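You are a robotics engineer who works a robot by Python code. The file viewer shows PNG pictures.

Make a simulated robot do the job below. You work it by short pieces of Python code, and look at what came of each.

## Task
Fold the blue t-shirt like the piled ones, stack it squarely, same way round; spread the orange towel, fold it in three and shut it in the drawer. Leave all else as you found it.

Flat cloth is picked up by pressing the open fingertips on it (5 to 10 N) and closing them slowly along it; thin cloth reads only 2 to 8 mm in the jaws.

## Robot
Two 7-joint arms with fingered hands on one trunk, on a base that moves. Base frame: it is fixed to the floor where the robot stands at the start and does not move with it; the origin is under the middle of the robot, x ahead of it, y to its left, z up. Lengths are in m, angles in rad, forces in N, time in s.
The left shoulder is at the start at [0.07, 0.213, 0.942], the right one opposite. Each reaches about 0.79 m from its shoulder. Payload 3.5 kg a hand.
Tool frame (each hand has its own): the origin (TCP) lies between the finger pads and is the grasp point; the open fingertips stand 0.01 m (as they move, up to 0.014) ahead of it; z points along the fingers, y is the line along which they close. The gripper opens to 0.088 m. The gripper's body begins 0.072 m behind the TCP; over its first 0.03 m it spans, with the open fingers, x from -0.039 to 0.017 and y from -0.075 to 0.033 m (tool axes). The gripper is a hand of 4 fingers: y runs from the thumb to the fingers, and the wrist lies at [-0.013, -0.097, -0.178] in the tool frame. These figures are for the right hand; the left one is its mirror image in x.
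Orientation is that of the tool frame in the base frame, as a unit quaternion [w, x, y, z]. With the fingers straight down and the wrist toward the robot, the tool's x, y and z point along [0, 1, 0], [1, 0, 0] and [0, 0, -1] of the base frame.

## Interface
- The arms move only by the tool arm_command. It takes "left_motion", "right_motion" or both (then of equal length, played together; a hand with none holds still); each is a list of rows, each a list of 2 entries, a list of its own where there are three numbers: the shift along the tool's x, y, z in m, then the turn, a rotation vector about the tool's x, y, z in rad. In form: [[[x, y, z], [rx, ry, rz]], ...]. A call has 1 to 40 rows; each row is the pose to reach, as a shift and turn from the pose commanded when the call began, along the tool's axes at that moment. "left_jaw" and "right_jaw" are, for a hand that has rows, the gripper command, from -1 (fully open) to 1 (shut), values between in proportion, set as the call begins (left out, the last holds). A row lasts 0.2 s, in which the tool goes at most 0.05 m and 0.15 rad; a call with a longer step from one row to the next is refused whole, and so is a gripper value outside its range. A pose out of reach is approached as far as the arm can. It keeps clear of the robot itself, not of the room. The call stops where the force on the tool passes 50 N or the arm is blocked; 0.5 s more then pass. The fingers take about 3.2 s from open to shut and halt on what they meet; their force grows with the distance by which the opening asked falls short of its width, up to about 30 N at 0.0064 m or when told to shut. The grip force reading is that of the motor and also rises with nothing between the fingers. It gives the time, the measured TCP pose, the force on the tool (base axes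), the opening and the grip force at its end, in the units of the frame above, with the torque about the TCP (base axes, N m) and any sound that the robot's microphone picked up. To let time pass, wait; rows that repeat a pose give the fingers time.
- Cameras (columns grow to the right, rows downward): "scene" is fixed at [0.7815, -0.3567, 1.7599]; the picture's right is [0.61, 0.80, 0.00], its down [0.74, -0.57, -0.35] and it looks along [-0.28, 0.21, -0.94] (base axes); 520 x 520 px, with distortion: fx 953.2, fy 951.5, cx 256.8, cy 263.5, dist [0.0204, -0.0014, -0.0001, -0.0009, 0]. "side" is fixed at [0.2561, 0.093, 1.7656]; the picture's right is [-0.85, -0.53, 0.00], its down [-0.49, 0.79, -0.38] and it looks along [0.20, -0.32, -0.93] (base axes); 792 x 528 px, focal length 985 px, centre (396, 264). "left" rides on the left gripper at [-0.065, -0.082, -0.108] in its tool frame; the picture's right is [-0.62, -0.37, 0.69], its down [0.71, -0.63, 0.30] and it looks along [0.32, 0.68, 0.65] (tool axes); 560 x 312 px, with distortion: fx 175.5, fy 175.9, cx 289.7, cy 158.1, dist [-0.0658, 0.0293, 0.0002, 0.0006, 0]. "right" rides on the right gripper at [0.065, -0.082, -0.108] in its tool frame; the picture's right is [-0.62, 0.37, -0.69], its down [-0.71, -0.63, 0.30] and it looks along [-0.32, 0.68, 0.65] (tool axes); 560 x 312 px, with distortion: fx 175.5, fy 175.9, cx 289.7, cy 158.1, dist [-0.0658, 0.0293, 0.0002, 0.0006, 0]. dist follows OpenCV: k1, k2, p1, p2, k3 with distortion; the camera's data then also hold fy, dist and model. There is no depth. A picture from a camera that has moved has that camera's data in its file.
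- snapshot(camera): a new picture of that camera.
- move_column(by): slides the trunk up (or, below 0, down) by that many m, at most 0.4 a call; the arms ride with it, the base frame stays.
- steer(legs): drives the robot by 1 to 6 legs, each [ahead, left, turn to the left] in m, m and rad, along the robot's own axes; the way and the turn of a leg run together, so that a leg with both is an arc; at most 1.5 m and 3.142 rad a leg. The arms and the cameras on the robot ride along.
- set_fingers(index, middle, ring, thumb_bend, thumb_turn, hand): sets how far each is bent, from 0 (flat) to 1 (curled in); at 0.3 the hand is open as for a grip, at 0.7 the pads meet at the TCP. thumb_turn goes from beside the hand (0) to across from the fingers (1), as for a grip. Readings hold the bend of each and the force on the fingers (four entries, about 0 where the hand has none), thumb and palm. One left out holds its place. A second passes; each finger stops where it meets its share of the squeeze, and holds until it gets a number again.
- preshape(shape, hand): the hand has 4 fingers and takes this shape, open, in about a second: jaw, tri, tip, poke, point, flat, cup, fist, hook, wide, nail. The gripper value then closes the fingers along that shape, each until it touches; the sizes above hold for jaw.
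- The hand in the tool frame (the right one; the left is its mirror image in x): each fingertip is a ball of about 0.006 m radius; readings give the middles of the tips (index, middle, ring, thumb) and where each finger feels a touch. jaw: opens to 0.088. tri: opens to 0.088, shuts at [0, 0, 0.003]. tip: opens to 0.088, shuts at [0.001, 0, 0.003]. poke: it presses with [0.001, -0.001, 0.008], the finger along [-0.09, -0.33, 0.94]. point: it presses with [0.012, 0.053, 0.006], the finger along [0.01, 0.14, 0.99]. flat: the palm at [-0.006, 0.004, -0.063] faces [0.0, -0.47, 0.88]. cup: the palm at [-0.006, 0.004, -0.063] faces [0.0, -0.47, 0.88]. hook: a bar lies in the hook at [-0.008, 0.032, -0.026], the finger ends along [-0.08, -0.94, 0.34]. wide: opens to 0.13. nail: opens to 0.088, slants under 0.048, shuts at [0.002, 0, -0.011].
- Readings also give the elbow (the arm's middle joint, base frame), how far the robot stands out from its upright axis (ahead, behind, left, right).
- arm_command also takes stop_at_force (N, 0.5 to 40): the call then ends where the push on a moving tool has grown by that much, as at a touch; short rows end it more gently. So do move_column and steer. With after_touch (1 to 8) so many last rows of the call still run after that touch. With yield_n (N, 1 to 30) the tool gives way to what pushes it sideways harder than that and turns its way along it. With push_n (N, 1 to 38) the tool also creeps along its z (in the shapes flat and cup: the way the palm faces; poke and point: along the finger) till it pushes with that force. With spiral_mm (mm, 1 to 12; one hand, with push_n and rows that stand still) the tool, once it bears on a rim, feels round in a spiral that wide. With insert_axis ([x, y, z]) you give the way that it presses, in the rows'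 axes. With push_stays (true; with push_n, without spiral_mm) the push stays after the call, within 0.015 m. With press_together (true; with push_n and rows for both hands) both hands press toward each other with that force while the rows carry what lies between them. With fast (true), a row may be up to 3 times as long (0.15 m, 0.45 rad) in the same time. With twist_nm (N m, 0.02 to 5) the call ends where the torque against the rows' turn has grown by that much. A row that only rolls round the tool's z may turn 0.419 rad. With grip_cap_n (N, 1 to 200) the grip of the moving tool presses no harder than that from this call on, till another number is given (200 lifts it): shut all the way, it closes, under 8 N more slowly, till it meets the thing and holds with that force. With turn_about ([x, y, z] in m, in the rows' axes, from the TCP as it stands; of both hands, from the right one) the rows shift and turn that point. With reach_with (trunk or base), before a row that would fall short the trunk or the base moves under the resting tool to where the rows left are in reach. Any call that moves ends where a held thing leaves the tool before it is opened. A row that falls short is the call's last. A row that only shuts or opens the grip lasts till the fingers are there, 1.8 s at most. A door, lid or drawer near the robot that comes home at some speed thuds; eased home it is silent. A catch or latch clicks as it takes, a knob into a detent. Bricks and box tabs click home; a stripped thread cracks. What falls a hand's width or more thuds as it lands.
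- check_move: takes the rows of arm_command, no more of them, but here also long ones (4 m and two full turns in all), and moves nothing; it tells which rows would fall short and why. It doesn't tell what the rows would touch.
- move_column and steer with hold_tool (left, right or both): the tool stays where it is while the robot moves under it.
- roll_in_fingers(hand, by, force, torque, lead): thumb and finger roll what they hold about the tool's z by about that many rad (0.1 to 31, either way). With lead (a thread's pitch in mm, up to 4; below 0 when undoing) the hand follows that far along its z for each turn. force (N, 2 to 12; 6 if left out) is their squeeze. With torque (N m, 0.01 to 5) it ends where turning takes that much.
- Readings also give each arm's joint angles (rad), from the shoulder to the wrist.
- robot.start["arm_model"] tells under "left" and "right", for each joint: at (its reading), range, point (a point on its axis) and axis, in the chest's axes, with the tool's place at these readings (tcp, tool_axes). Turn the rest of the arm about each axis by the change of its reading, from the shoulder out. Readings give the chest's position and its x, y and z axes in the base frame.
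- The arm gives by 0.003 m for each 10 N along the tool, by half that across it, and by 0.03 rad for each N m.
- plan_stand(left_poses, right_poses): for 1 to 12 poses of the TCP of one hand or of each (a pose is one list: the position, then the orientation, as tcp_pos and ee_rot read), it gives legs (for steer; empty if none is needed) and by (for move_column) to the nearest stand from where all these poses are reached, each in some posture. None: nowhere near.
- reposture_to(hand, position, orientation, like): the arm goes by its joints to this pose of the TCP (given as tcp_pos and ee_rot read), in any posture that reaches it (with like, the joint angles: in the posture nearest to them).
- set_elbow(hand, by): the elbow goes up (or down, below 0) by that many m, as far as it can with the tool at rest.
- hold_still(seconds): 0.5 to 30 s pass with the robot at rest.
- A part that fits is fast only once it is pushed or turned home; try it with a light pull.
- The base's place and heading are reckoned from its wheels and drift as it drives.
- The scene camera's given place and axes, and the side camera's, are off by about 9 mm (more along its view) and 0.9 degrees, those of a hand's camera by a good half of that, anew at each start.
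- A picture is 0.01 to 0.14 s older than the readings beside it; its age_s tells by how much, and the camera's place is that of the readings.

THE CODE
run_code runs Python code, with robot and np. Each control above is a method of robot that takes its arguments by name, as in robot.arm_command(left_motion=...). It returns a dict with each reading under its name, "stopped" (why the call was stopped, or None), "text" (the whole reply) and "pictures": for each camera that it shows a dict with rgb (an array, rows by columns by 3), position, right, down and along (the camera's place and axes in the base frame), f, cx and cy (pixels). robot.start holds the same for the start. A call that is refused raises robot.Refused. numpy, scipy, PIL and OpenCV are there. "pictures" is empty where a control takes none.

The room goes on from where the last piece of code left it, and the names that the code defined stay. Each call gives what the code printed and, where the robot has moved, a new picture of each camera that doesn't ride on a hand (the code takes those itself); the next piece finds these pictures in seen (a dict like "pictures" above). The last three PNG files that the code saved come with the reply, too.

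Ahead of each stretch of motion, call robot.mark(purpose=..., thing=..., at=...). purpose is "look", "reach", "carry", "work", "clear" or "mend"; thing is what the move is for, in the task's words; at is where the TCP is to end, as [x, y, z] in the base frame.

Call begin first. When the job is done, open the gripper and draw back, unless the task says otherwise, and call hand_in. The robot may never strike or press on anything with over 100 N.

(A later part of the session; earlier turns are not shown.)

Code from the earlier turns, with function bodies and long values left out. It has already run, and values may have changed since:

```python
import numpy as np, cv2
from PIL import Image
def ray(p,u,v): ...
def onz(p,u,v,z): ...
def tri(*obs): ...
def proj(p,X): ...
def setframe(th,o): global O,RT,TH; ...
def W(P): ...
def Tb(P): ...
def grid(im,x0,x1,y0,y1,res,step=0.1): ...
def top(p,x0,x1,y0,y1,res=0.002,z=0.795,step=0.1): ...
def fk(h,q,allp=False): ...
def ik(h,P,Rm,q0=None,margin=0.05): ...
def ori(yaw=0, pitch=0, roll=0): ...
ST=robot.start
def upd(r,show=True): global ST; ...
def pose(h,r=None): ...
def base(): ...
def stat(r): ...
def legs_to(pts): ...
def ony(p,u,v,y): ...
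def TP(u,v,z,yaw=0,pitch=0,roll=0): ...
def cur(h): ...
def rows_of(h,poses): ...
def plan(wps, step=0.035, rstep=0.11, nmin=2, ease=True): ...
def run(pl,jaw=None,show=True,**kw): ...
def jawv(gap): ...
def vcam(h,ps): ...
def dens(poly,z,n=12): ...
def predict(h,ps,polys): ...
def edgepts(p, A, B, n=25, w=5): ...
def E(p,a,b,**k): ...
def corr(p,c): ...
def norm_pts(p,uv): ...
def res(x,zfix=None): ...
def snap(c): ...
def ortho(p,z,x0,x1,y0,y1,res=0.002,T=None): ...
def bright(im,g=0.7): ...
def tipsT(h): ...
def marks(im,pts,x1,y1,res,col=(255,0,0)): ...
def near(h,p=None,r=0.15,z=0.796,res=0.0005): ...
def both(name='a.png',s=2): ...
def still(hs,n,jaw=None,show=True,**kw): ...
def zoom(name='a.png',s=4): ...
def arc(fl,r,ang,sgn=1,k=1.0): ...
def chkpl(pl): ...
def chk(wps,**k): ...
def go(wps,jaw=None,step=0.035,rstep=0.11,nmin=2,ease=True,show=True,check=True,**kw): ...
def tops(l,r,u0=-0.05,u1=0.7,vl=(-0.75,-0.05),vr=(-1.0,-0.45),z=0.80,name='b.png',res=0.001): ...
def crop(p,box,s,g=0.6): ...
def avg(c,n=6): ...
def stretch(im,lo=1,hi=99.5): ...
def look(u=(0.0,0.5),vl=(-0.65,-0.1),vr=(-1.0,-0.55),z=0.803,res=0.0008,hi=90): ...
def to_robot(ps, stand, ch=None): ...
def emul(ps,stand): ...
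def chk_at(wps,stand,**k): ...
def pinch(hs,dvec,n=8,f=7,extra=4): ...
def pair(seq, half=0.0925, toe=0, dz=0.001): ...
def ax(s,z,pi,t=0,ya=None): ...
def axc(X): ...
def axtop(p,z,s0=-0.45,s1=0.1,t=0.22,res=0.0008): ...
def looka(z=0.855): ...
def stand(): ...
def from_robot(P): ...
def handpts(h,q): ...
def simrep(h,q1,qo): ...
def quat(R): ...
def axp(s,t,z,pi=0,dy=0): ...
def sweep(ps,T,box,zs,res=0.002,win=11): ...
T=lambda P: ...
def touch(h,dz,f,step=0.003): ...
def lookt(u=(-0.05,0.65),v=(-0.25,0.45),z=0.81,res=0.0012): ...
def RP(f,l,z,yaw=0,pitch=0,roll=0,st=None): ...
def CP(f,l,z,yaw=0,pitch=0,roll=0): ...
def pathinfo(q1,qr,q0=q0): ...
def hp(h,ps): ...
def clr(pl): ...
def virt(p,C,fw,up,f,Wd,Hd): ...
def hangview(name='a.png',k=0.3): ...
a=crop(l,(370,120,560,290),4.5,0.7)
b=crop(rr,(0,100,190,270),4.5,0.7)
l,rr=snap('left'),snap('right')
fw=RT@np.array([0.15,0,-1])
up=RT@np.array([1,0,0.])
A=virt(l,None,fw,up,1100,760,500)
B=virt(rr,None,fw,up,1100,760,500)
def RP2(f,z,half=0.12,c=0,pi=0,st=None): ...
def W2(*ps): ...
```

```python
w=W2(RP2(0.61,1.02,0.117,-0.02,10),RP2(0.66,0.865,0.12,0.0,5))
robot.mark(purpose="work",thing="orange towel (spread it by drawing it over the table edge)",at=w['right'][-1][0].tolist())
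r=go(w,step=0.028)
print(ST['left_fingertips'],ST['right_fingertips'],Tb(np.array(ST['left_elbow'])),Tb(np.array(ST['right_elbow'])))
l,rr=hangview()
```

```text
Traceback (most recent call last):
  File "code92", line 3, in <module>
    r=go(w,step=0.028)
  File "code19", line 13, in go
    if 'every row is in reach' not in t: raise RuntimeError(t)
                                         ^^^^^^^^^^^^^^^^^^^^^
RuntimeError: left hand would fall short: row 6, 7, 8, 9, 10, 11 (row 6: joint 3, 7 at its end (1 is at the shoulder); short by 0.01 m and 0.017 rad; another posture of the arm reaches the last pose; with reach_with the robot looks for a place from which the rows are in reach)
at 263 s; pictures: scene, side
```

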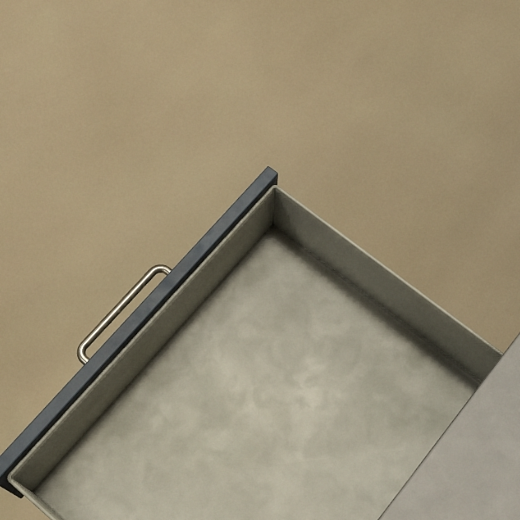

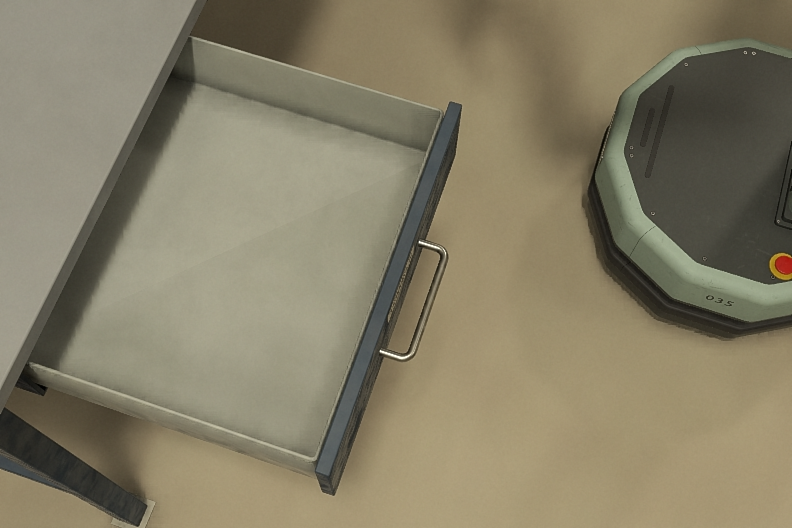

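```python
def ok(w,**k):
    pl=plan(w,**k);t=chkpl(pl);return 'every row is in reach' in t,t
for name,ps in{
 'direct c-.02 p10':[RP2(0.62,0.865,0.12,-0.02,10)],
 'direct c-.04 p10':[RP2(0.64,0.865,0.12,-0.04,10)],
 'direct c-.04 p5':[RP2(0.64,0.865,0.12,-0.04,5)],
 'direct c-.04 p15':[RP2(0.66,0.865,0.12,-0.04,15)],
 'direct c-.02 p15':[RP2(0.66,0.865,0.12,-0.02,15)],
 'direct c0 p15':[RP2(0.66,0.865,0.12,0,15)],
 'direct c0 p25':[RP2(0.66,0.865,0.12,0,25)],
 'down first c-.04':[RP2(0.54,0.97,0.117,-0.04,12),RP2(0.66,0.865,0.12,-0.04,10)],
 'down first c0':[RP2(0.54,0.97,0.117,-0.04,12),RP2(0.66,0.865,0.12,0,10)],
 'down first c0 p0':[RP2(0.54,0.97,0.117,-0.04,12),RP2(0.66,0.865,0.12,0,0)],
 }.items():
    print(name,[ok(W2(*ps),step=s)[0] for s in(0.02,0.028,0.035)],ok(W2(*ps),step=0.028)[1][:110])
```

```text
direct c-.02 p10 [True, True, True] every row is in reach
direct c-.04 p10 [True, True, True] every row is in reach
direct c-.04 p5 [True, True, True] every row is in reach
direct c-.04 p15 [True, True, True] every row is in reach
direct c-.02 p15 [True, True, True] every row is in reach
direct c0 p15 [True, True, True] every row is in reach
direct c0 p25 [True, True, True] every row is in reach
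down first c-.04 [True, True, True] every row is in reach
down first c0 [True, True, True] every row is in reach
down first c0 p0 [True, True, True] every row is in reach
at 263 s; pictures: scene, side
```

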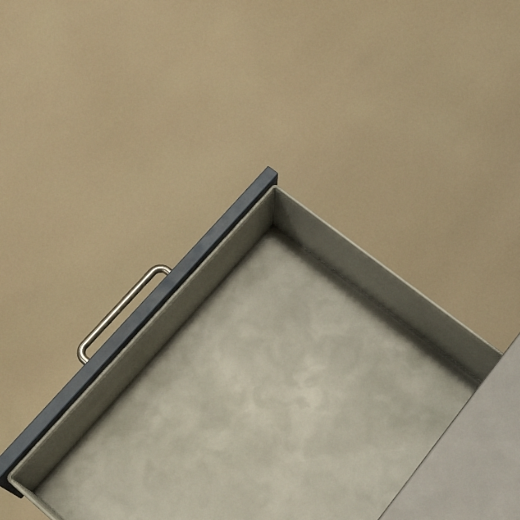

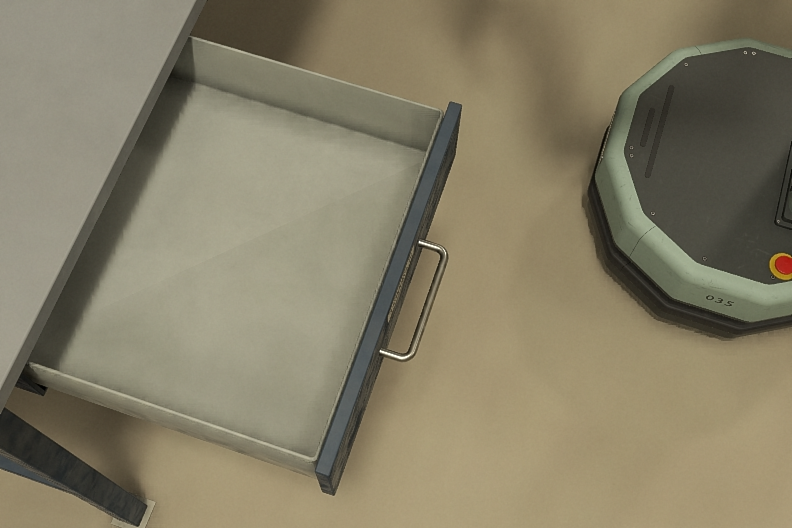

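```python
w=W2(RP2(0.55,0.98,0.117,-0.035,13),RP2(0.66,0.865,0.12,-0.005,10))
robot.mark(purpose="work",thing="orange towel (spread it by drawing it over the table edge)",at=w['right'][-1][0].tolist())
r=go(w,step=0.026)
print(ST['left_fingertips'],ST['right_fingertips'],Tb(np.array(ST['left_elbow'])),Tb(np.array(ST['right_elbow'])))
l,rr=hangview()
```

```text
t 266.9 stopped None base [-0.8042 -0.589 ] 0.3 chest z 1.2723
  left [-0.1442 -0.4699  0.8634] F [-0.1, -0.8, -0.4] gap 0.0 gf 29.5 ff [0.0, 0.0, 0.1, 0.1, 0.1, 0.0] q [ 0.76  0.29  2.25  1.1   0.19  0.82 -2.09]
  right [-0.1413 -0.71    0.864 ] F [0.1, 1.7, -0.3] gap 0.0 gf 30.7 ff [0.0, 0.0, 0.0, 0.0, 0.0, 0.0] q [ 1.51  0.19  0.72  1.09  0.34  0.42 -0.54]
[[-0.0058, 0.0058, 0.0054], [0.009, 0.0057, 0.0039], [0.0221, -0.0005, 0.0011], [0.0004, -0.0012, 0.0034]] [[0.0049, 0.0059, 0.0034], [-0.0104, 0.0034, 0.0064], [-0.0228, 0.0009, 0.0007], [-0.0037, -0.0068, 0.0028]] [-0.525  -0.3116  1.076 ] [-0.444  -0.8354  1.2329]
at 267 s; pictures: scene, side, a.png
```

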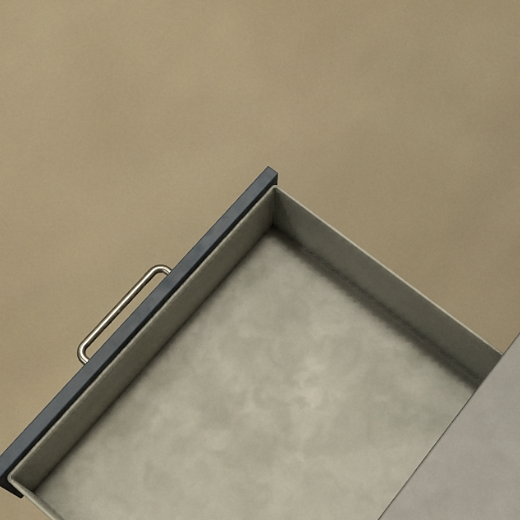

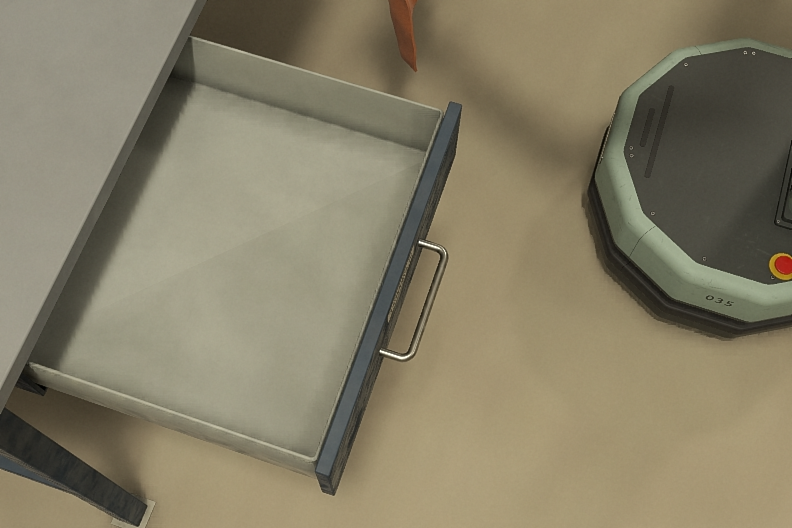

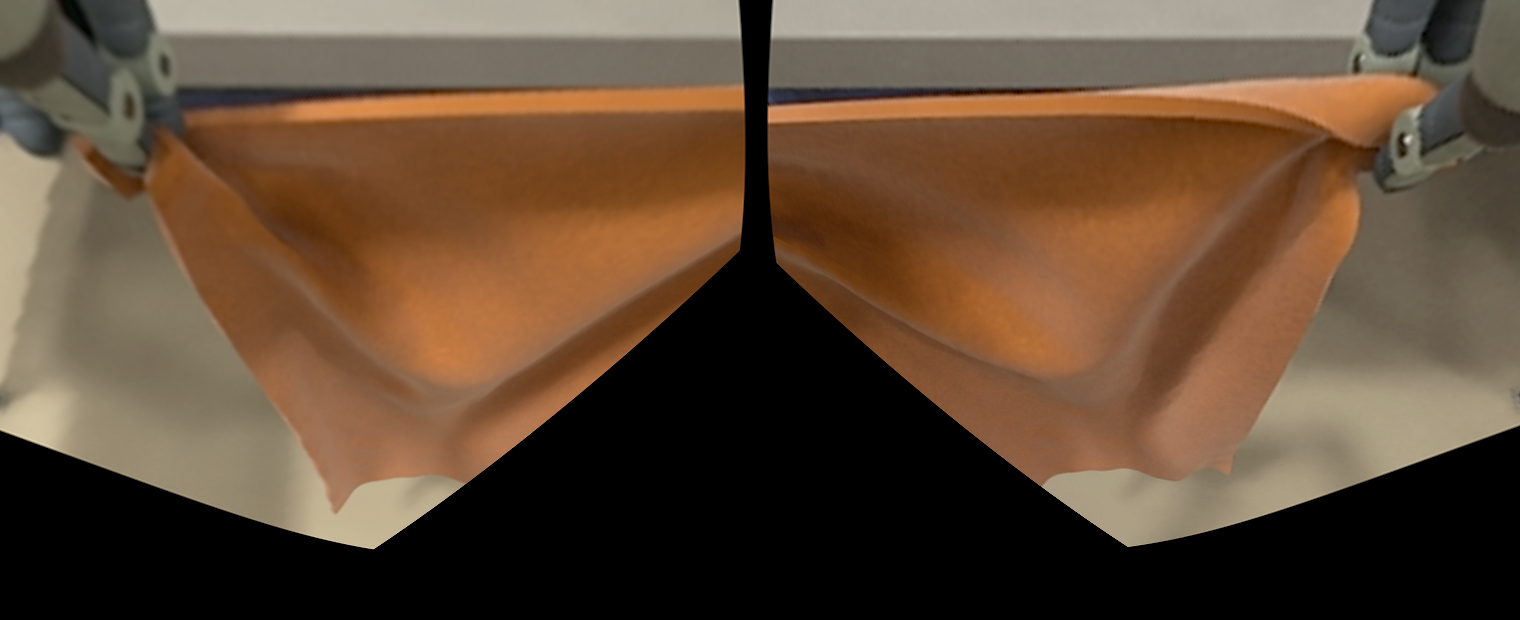

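```python
def vray(p,x,y,fw,up,f,Wd,Hd):
    fw=fw/np.linalg.norm(fw);rt=np.cross(fw,up);rt/=np.linalg.norm(rt);dn=np.cross(fw,rt)
    return proj(p,np.array(p['position'])+fw+rt*(x-Wd/2)/f+dn*(y-Hd/2)/f)[0]
a=np.radians(stand()[2]);fw=RT@np.array([0.3*np.cos(a),0.3*np.sin(a),-1]);up=RT@np.array([np.cos(a),np.sin(a),0.])
px=vray(l,335,513,fw,up,450,760,800);s=snap('side')
X,e=tri((l,*px),(s,416,71));print(Tb(X),e)
Image.fromarray(crop(s,(360,0,460,100),6,1)).save('a.png')
```

```text
[-0.2026 -0.4746  0.3689] [0.0127, 0.0127]
at 269 s; pictures: a.png
```

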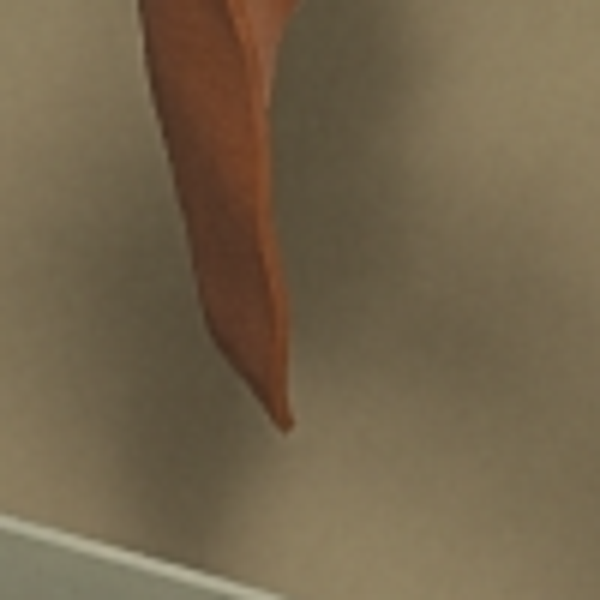

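```python
tgt=(-0.085,-0.589,0)
robot.mark(purpose="work",thing="orange towel (spread it by drawing it over the table edge)",at=RP(0.66,-0.125,0.865,st=tgt)[0].tolist())
r=upd(robot.steer(legs=legs_to([tgt])))
print(ST['left_fingertips'],ST['right_fingertips'])
l,rr=lookt(u=(0.25,0.85),v=(-0.9,-0.3),z=0.80,res=0.001)
```

```text
t 274.2 stopped None base [-0.0876 -0.5906] -1.4 chest z 1.2726
  left [ 0.5784 -0.4917  0.863 ] F [-0.3, -0.6, -0.6] gap 0.0 gf 30.1 ff [0.0, 0.0, 0.0, 0.0, 0.1, 0.1] q [ 0.76  0.29  2.25  1.1   0.19  0.83 -2.09]
  right [ 0.5745 -0.7321  0.8633] F [0.3, 1.3, -0.1] gap 0.0 gf 29.5 ff [0.1, 0.1, 0.1, 0.0, 0.1, 0.1] q [ 1.51  0.19  0.72  1.09  0.34  0.42 -0.54]
[[-0.0058, 0.0058, 0.0054], [0.009, 0.0057, 0.0039], [0.0221, -0.0005, 0.0011], [0.0004, -0.0012, 0.0034]] [[0.0049, 0.0059, 0.0034], [-0.0104, 0.0034, 0.0064], [-0.0228, 0.0009, 0.0007], [-0.0037, -0.0068, 0.0028]]
at 274 s; pictures: scene, side, a.png, b.png
```

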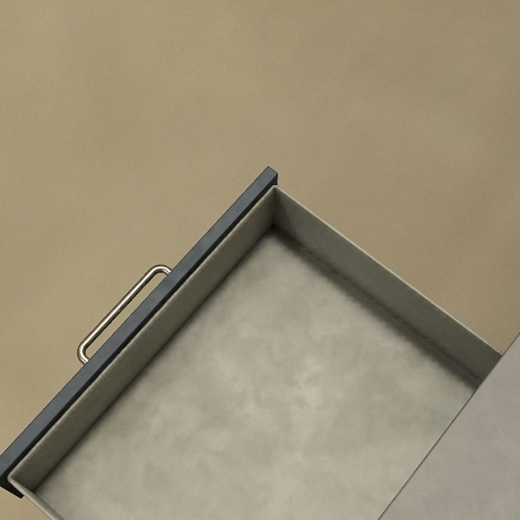

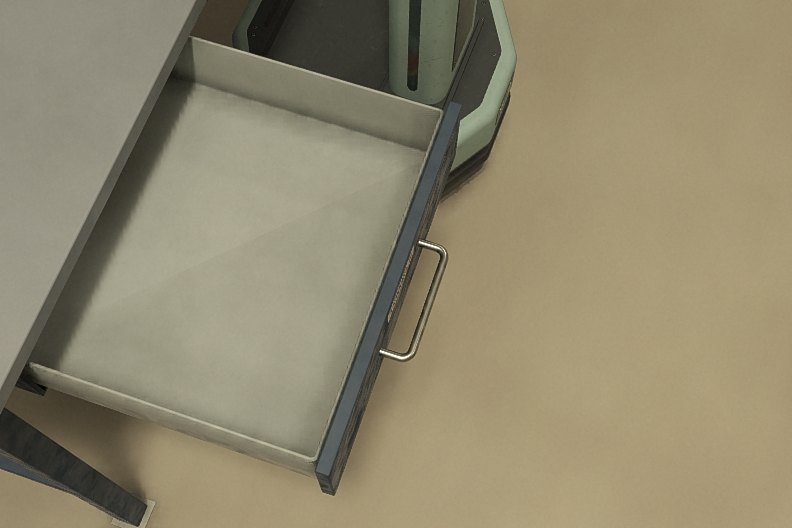

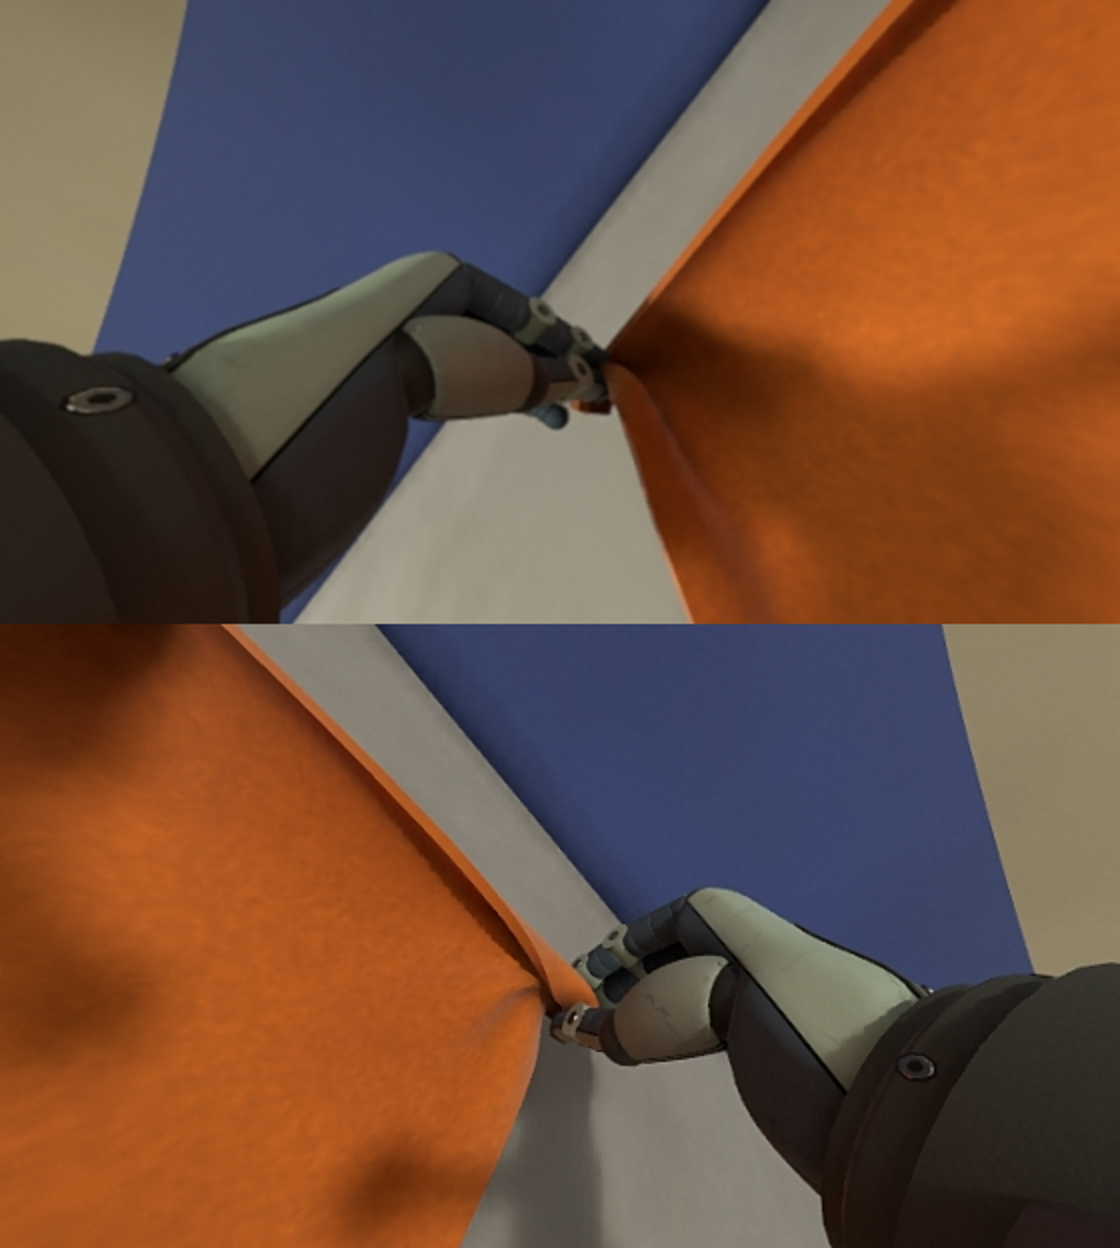

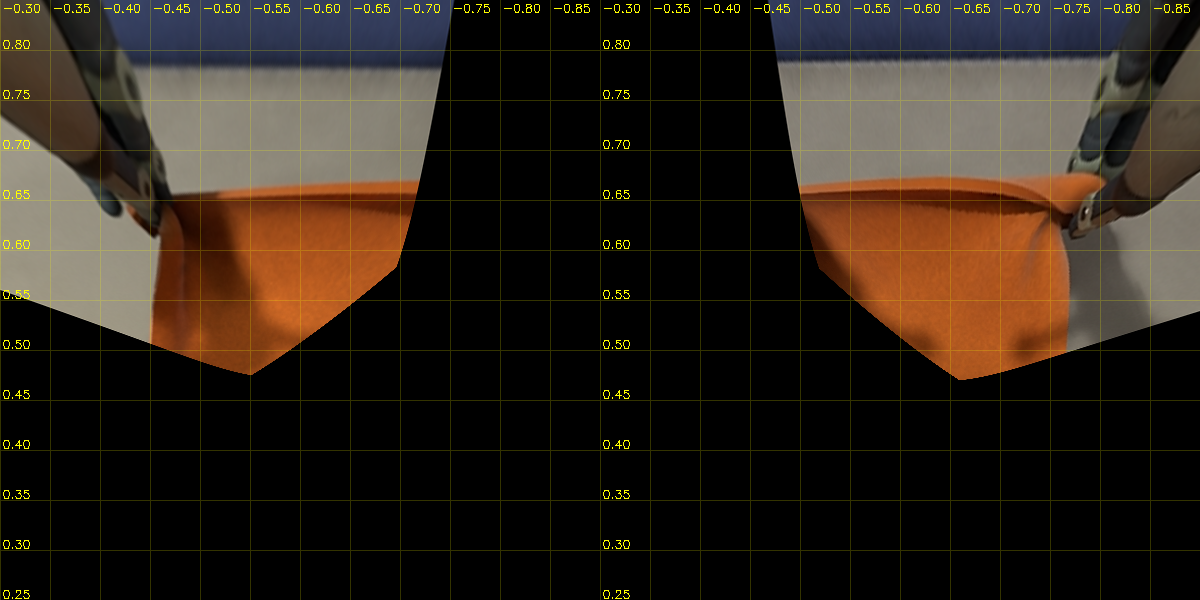

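```python
w={'left':[TP(0.600,-0.4917,0.822,-1,0)],'right':[TP(0.597,-0.7321,0.820,-1,0)]}
chk(w)
robot.mark(purpose="work",thing="orange towel (lay the far edge down)",at=w['right'][-1][0].tolist())
r=go(w,step=0.012)
robot.mark(purpose="clear",thing="orange towel (let go of the spread towel)",at=W([0.59,-0.735,0.87]).tolist())
r=still(['left','right'],6,jaw=jawv(0.04))
l,rr=lookt(u=(0.4,0.8),v=(-0.85,-0.4),z=0.80,res=0.0007)
```

```text
2 rows: every row is in reach
t 276.0 stopped None base [-0.088  -0.5906] -1.4 chest z 1.2717
  left [ 0.6016 -0.4923  0.8215] F [-0.3, 0.1, -0.4] gap 0.0 gf 30.5 ff [0.1, 0.1, 0.1, 0.0, 0.0, 0.0] q [ 1.03 -0.03  2.3   0.25  0.3   0.51 -2.18]
  right [ 0.5982 -0.7312  0.819 ] F [0.5, 0.2, -0.1] gap 0.0 gf 30.0 ff [0.1, 0.0, 0.1, 0.0, 0.0, 0.0] q [ 1.19 -0.13  0.22  0.21  0.23 -0.3  -0.19]
t 278.1 stopped None base [-0.088  -0.5906] -1.4 chest z 1.2717
  left [ 0.6015 -0.4923  0.8214] F [-0.3, 0.2, -0.5] gap 0.0406 gf 0.0 ff [0.0, 0.0, 0.0, 0.0, 0.0, 0.1] q [ 1.03 -0.03  2.3   0.25  0.3   0.52 -2.18]
  right [ 0.5986 -0.732   0.819 ] F [0.2, 0.1, 0.2] gap 0.0395 gf 0.0 ff [0.0, 0.0, 0.0, 0.1, 0.0, 0.1] q [ 1.2  -0.13  0.22  0.21  0.23 -0.3  -0.19]
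at 278 s; pictures: scene, side, a.png, b.png
```

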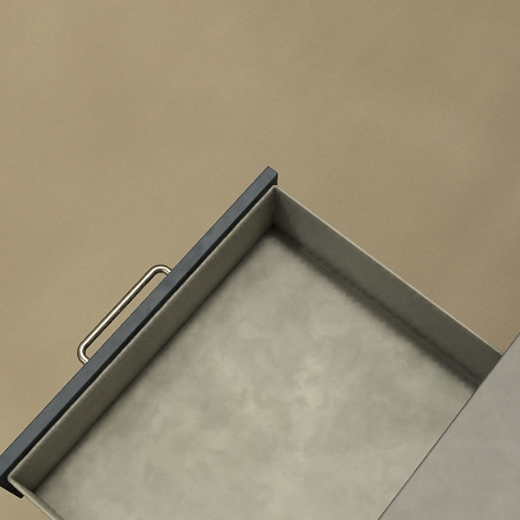

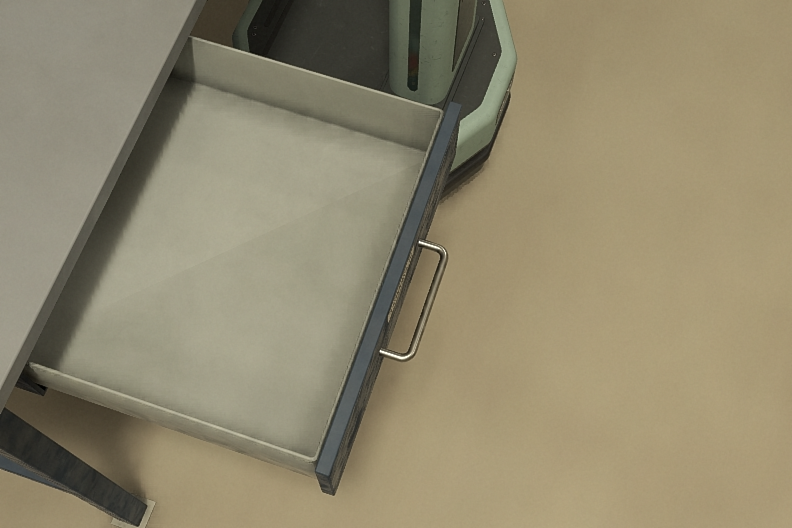

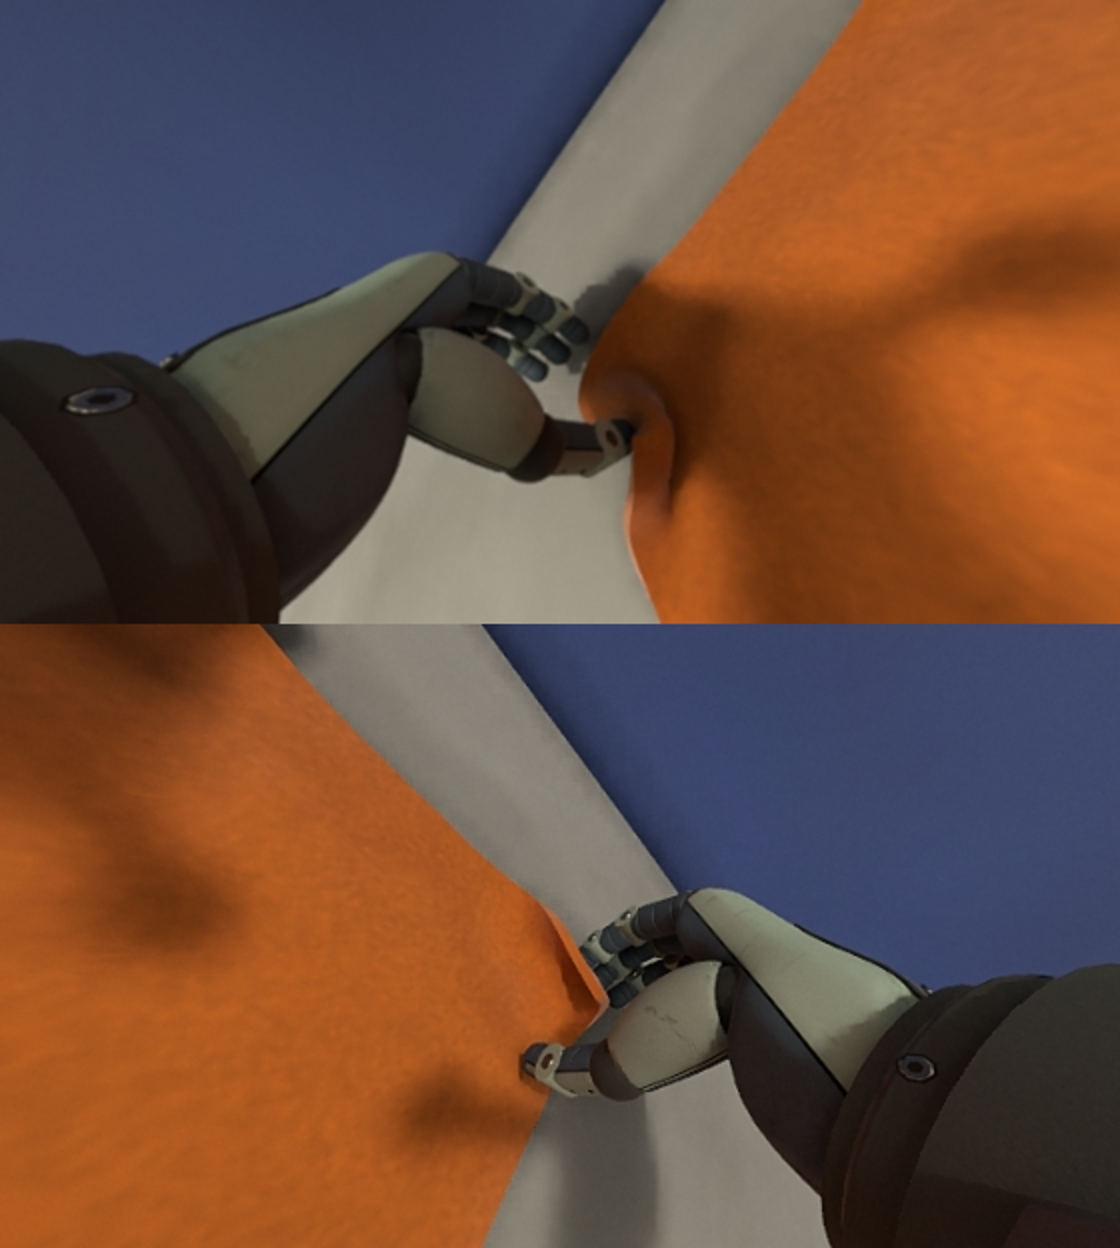

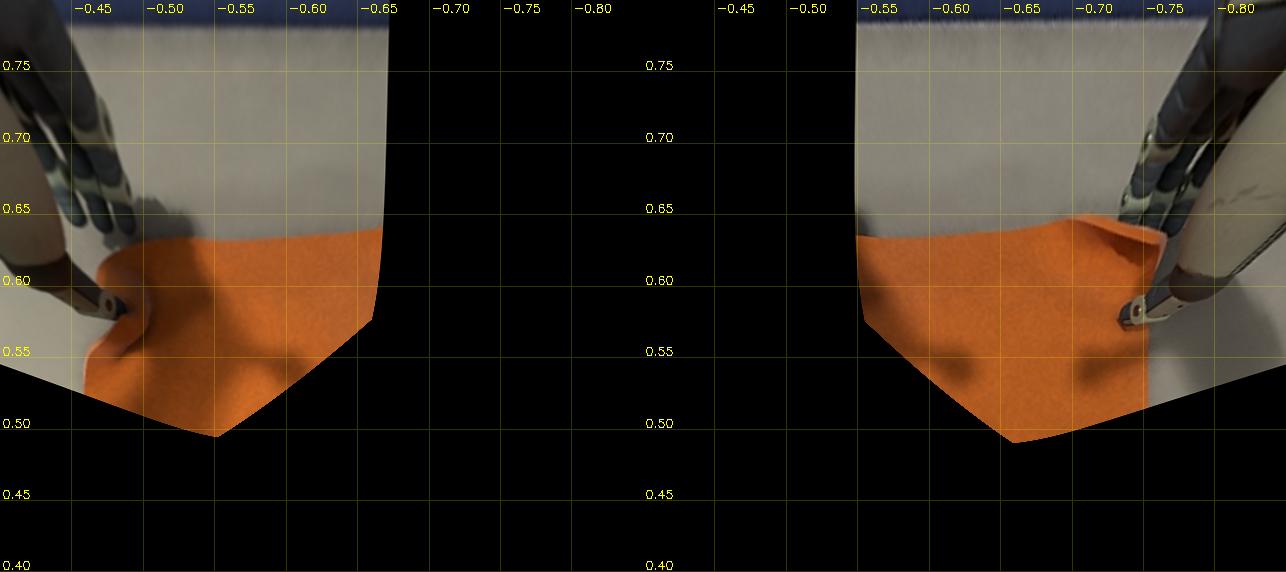

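```python
w={'left':[TP(0.6015,-0.490,0.85,-1,0),TP(0.59,-0.475,0.89,-1,0)],'right':[TP(0.601,-0.734,0.85,-1,0),TP(0.59,-0.745,0.89,-1,0)]}
robot.mark(purpose="clear",thing="orange towel (let go of the spread towel)",at=w['right'][-1][0].tolist())
r=go(w,step=0.018)
l,rr=lookt(u=(0.4,0.8),v=(-0.85,-0.4),z=0.80,res=0.0007)
q0=np.array(ST['left_joint angles']);qr0=np.array(ST['right_joint angles'])
for (f,l_,z) in[(0.36,0.15,-0.3),(0.40,0.15,-0.28),(0.5,0.15,-0.3)]:
    q1,e1,e2=ik('left',*CP(f,l_,z),q0=[1.9,0.6,0.8,2.1,0.8,0.4,-0.3]);print(np.round(q1,2),round(e1,4),simrep('left',q1,qr0))
print(Tb(np.array(ST['left_elbow'])),Tb(np.array(ST['right_elbow'])))
```

```text
t 279.7 stopped None base [-0.088  -0.5906] -1.4 chest z 1.2725
  left [ 0.5882 -0.4738  0.8913] F [-0.2, 0.4, -0.5] gap 0.0406 gf 0.0 ff [0.1, 0.0, 0.1, 0.0, 0.0, 0.1] q [ 1.01  0.28  2.19  0.89  0.65  0.77 -1.74]
  right [ 0.5881 -0.7446  0.8914] F [0.4, 0.4, 0.3] gap 0.0394 gf 0.1 ff [0.0, 0.0, 0.0, 0.0, 0.0, 0.1] q [ 1.66 -0.01  0.29  0.94  0.24 -0.04 -0.16]
[1.76 0.49 1.03 2.46 1.42 0.8  0.44] 0.0091 (np.float64(0.039), np.float64(0.876), np.float64(0.149))
[2.05 0.45 0.8  2.41 1.04 0.7  0.25] 0.0 (np.float64(0.027), np.float64(0.876), np.float64(0.186))
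[ 1.93  0.52  0.84  1.99  0.82  0.56 -0.22] 0.0 (np.float64(0.074), np.float64(0.876), np.float64(0.141))
[ 0.2421 -0.3276  1.133 ] [ 0.2728 -0.8012  1.2702]
at 280 s; pictures: scene, side, a.png, b.png
```

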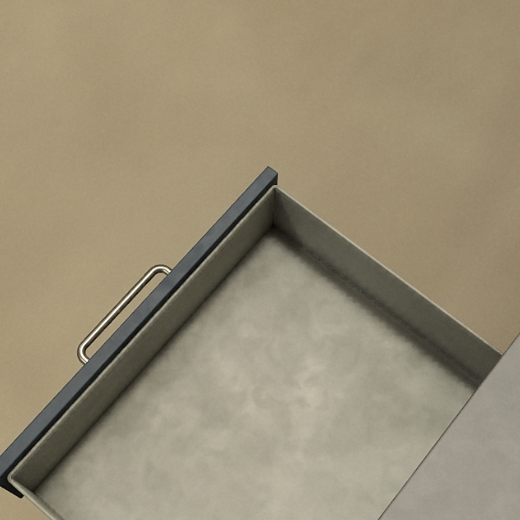

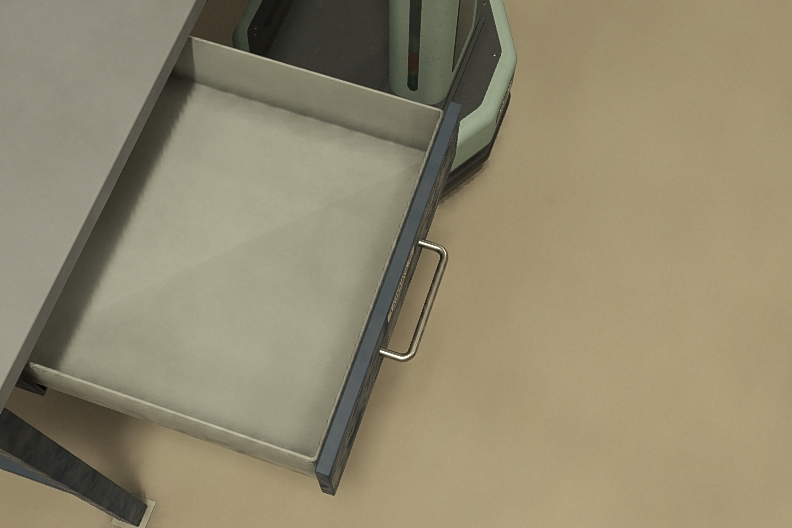

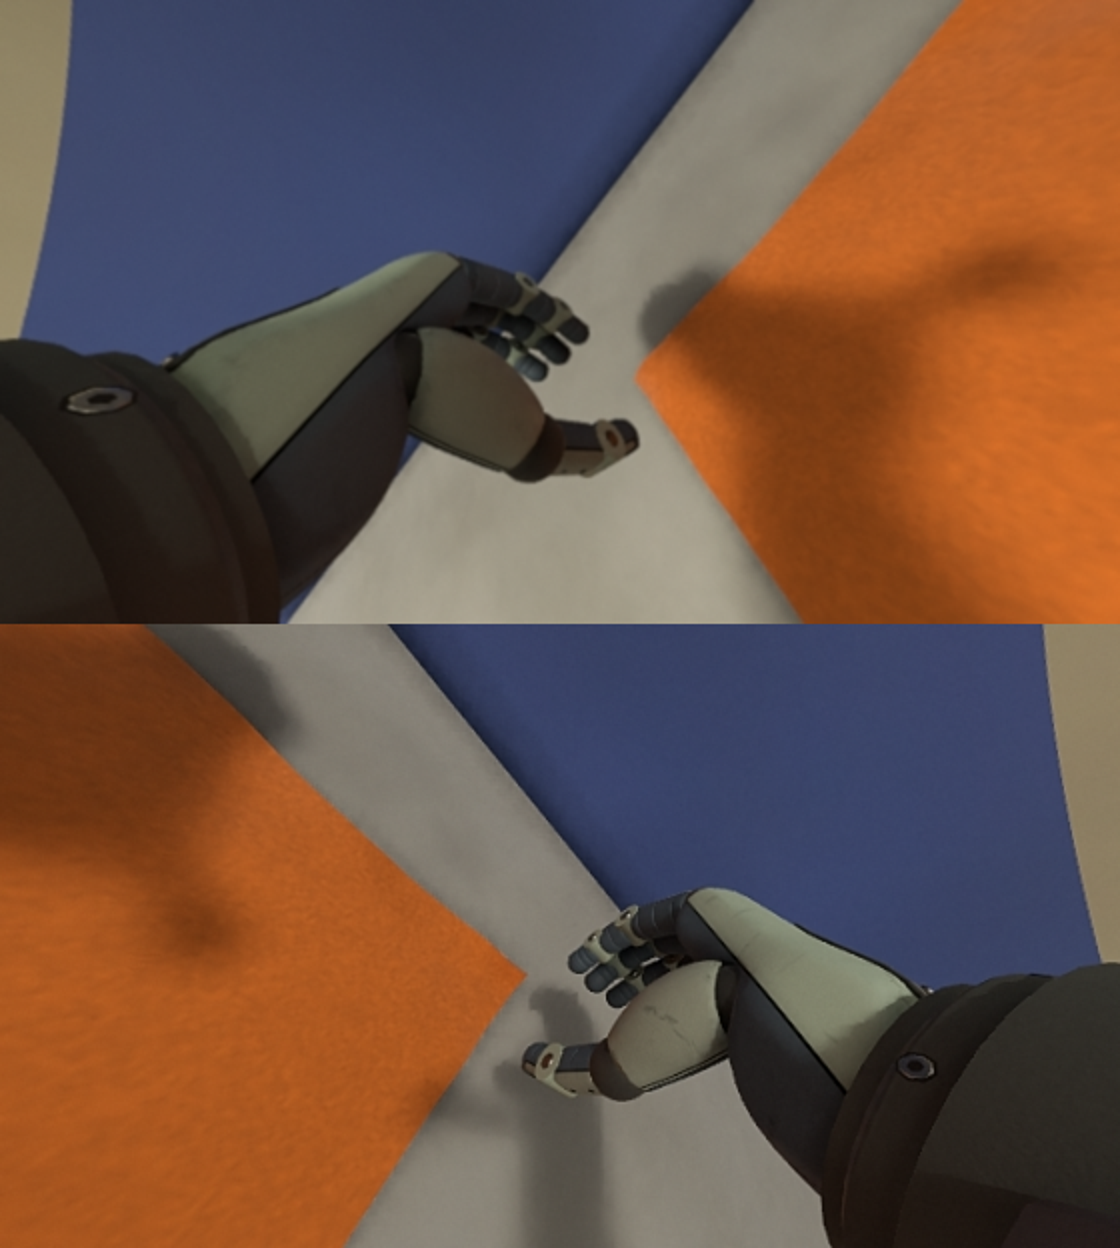

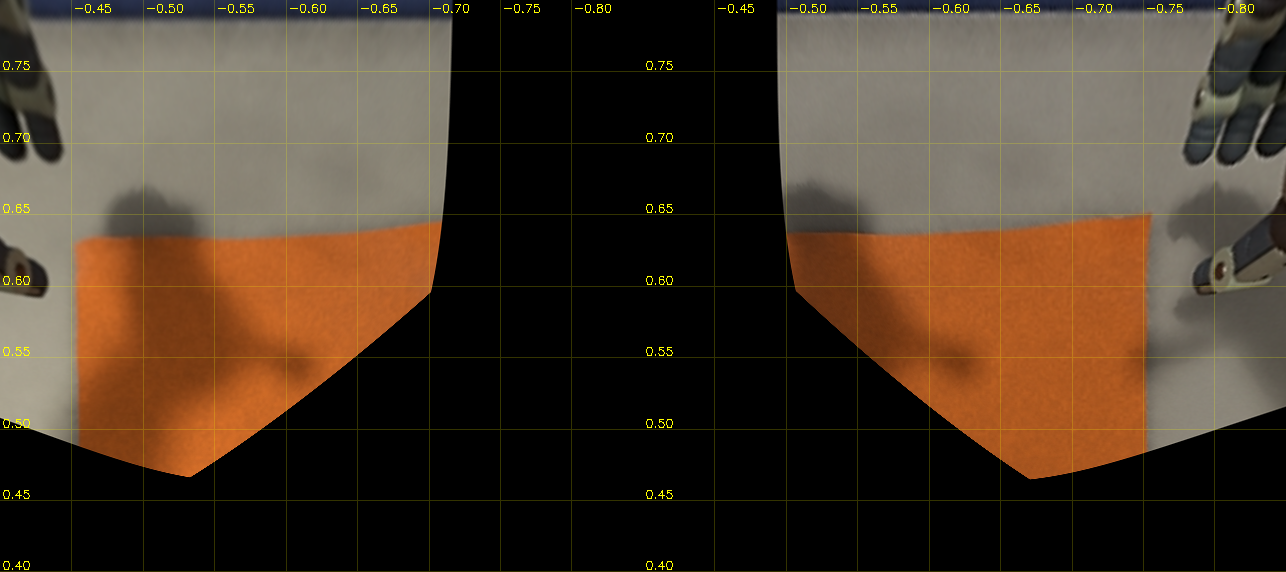

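```python
robot.mark(purpose="reach",thing="orange towel (near corners, first fold)",at=W([0.16,-0.735,0.93]).tolist())
r=upd(robot.set_elbow(hand='left',by=0.135))
print(Tb(np.array(ST['left_elbow'])))
r=upd(robot.steer(legs=legs_to([(-0.195,-0.603,0)])))
w={'left':[TP(0.32,-0.47,0.96,0,0),TP(0.16,-0.47,0.94,0,0)],'right':[TP(0.32,-0.735,0.96,0,0),TP(0.16,-0.735,0.94,0,0)]}
chk(w)
```

```text
t 282.3 stopped None base [-0.088  -0.5905] -1.4 chest z 1.273
  left [ 0.5878 -0.4753  0.8916] F [-0.3, 0.3, -0.1] gap 0.0406 gf 0.0 ff [0.0, 0.0, 0.0, 0.1, 0.0, 0.0] q [ 1.65  0.02  0.4   0.97  0.32  0.01 -0.23]
  right [ 0.5876 -0.7456  0.8914] F [0.5, 0.5, 0.2] gap 0.0394 gf 0.0 ff [0.0, 0.0, 0.1, 0.1, 0.1, 0.0] q [ 1.66 -0.01  0.29  0.94  0.24 -0.04 -0.16]
[ 0.2822 -0.3935  1.2711]
t 284.1 stopped None base [-0.1952 -0.6067] 0.6 chest z 1.2728
  left [ 0.4788 -0.469   0.8906] F [-0.2, 0.3, -0.4] gap 0.0406 gf 0.1 ff [0.0, 0.0, 0.0, 0.0, 0.0, 0.0] q [ 1.65  0.02  0.4   0.97  0.33  0.   -0.24]
  right [ 0.4866 -0.74    0.8913] F [0.7, 0.4, 0.2] gap 0.0394 gf 0.2 ff [0.0, 0.0, 0.0, 0.1, 0.0, 0.0] q [ 1.65 -0.01  0.29  0.94  0.24 -0.04 -0.16]
12 rows: every row is in reach
at 284 s; pictures: scene, side
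```

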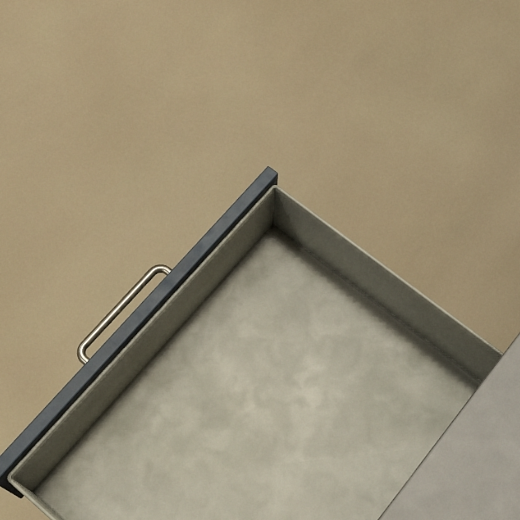

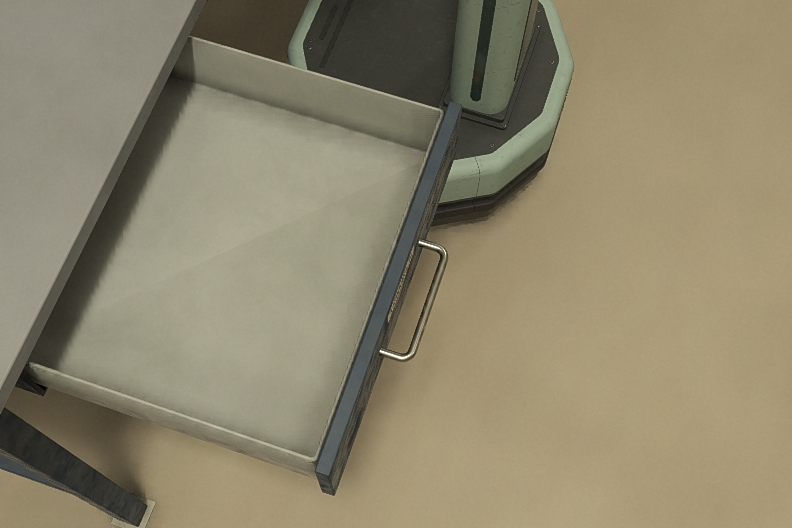

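```python
w={'left':[TP(0.32,-0.47,0.93,0,0),TP(0.16,-0.47,0.91,0,0)],'right':[TP(0.32,-0.735,0.93,0,0),TP(0.16,-0.735,0.91,0,0)]}
robot.mark(purpose="reach",thing="orange towel (near corners, first fold)",at=w['right'][-1][0].tolist())
r=go(w,step=0.04)
l,rr=lookt(u=(-0.03,0.72),v=(-0.85,-0.35),z=0.80,res=0.0008)
```

```text
t 287.4 stopped None base [-0.195  -0.6067] 0.6 chest z 1.273
  left [ 0.1598 -0.4695  0.9104] F [-0.1, 0.1, -0.5] gap 0.0406 gf 0.1 ff [0.0, 0.1, 0.1, 0.0, 0.0, 0.0] q [ 1.89 -0.09  0.48  2.38  0.94  0.96  0.76]
  right [ 0.1589 -0.7345  0.9103] F [0.3, 0.4, 0.2] gap 0.0394 gf 0.1 ff [0.0, 0.1, 0.0, 0.0, 0.1, 0.0] q [ 1.91 -0.18  0.44  2.39  0.91  0.95  0.83]
at 287 s; pictures: scene, side, a.png, b.png
```

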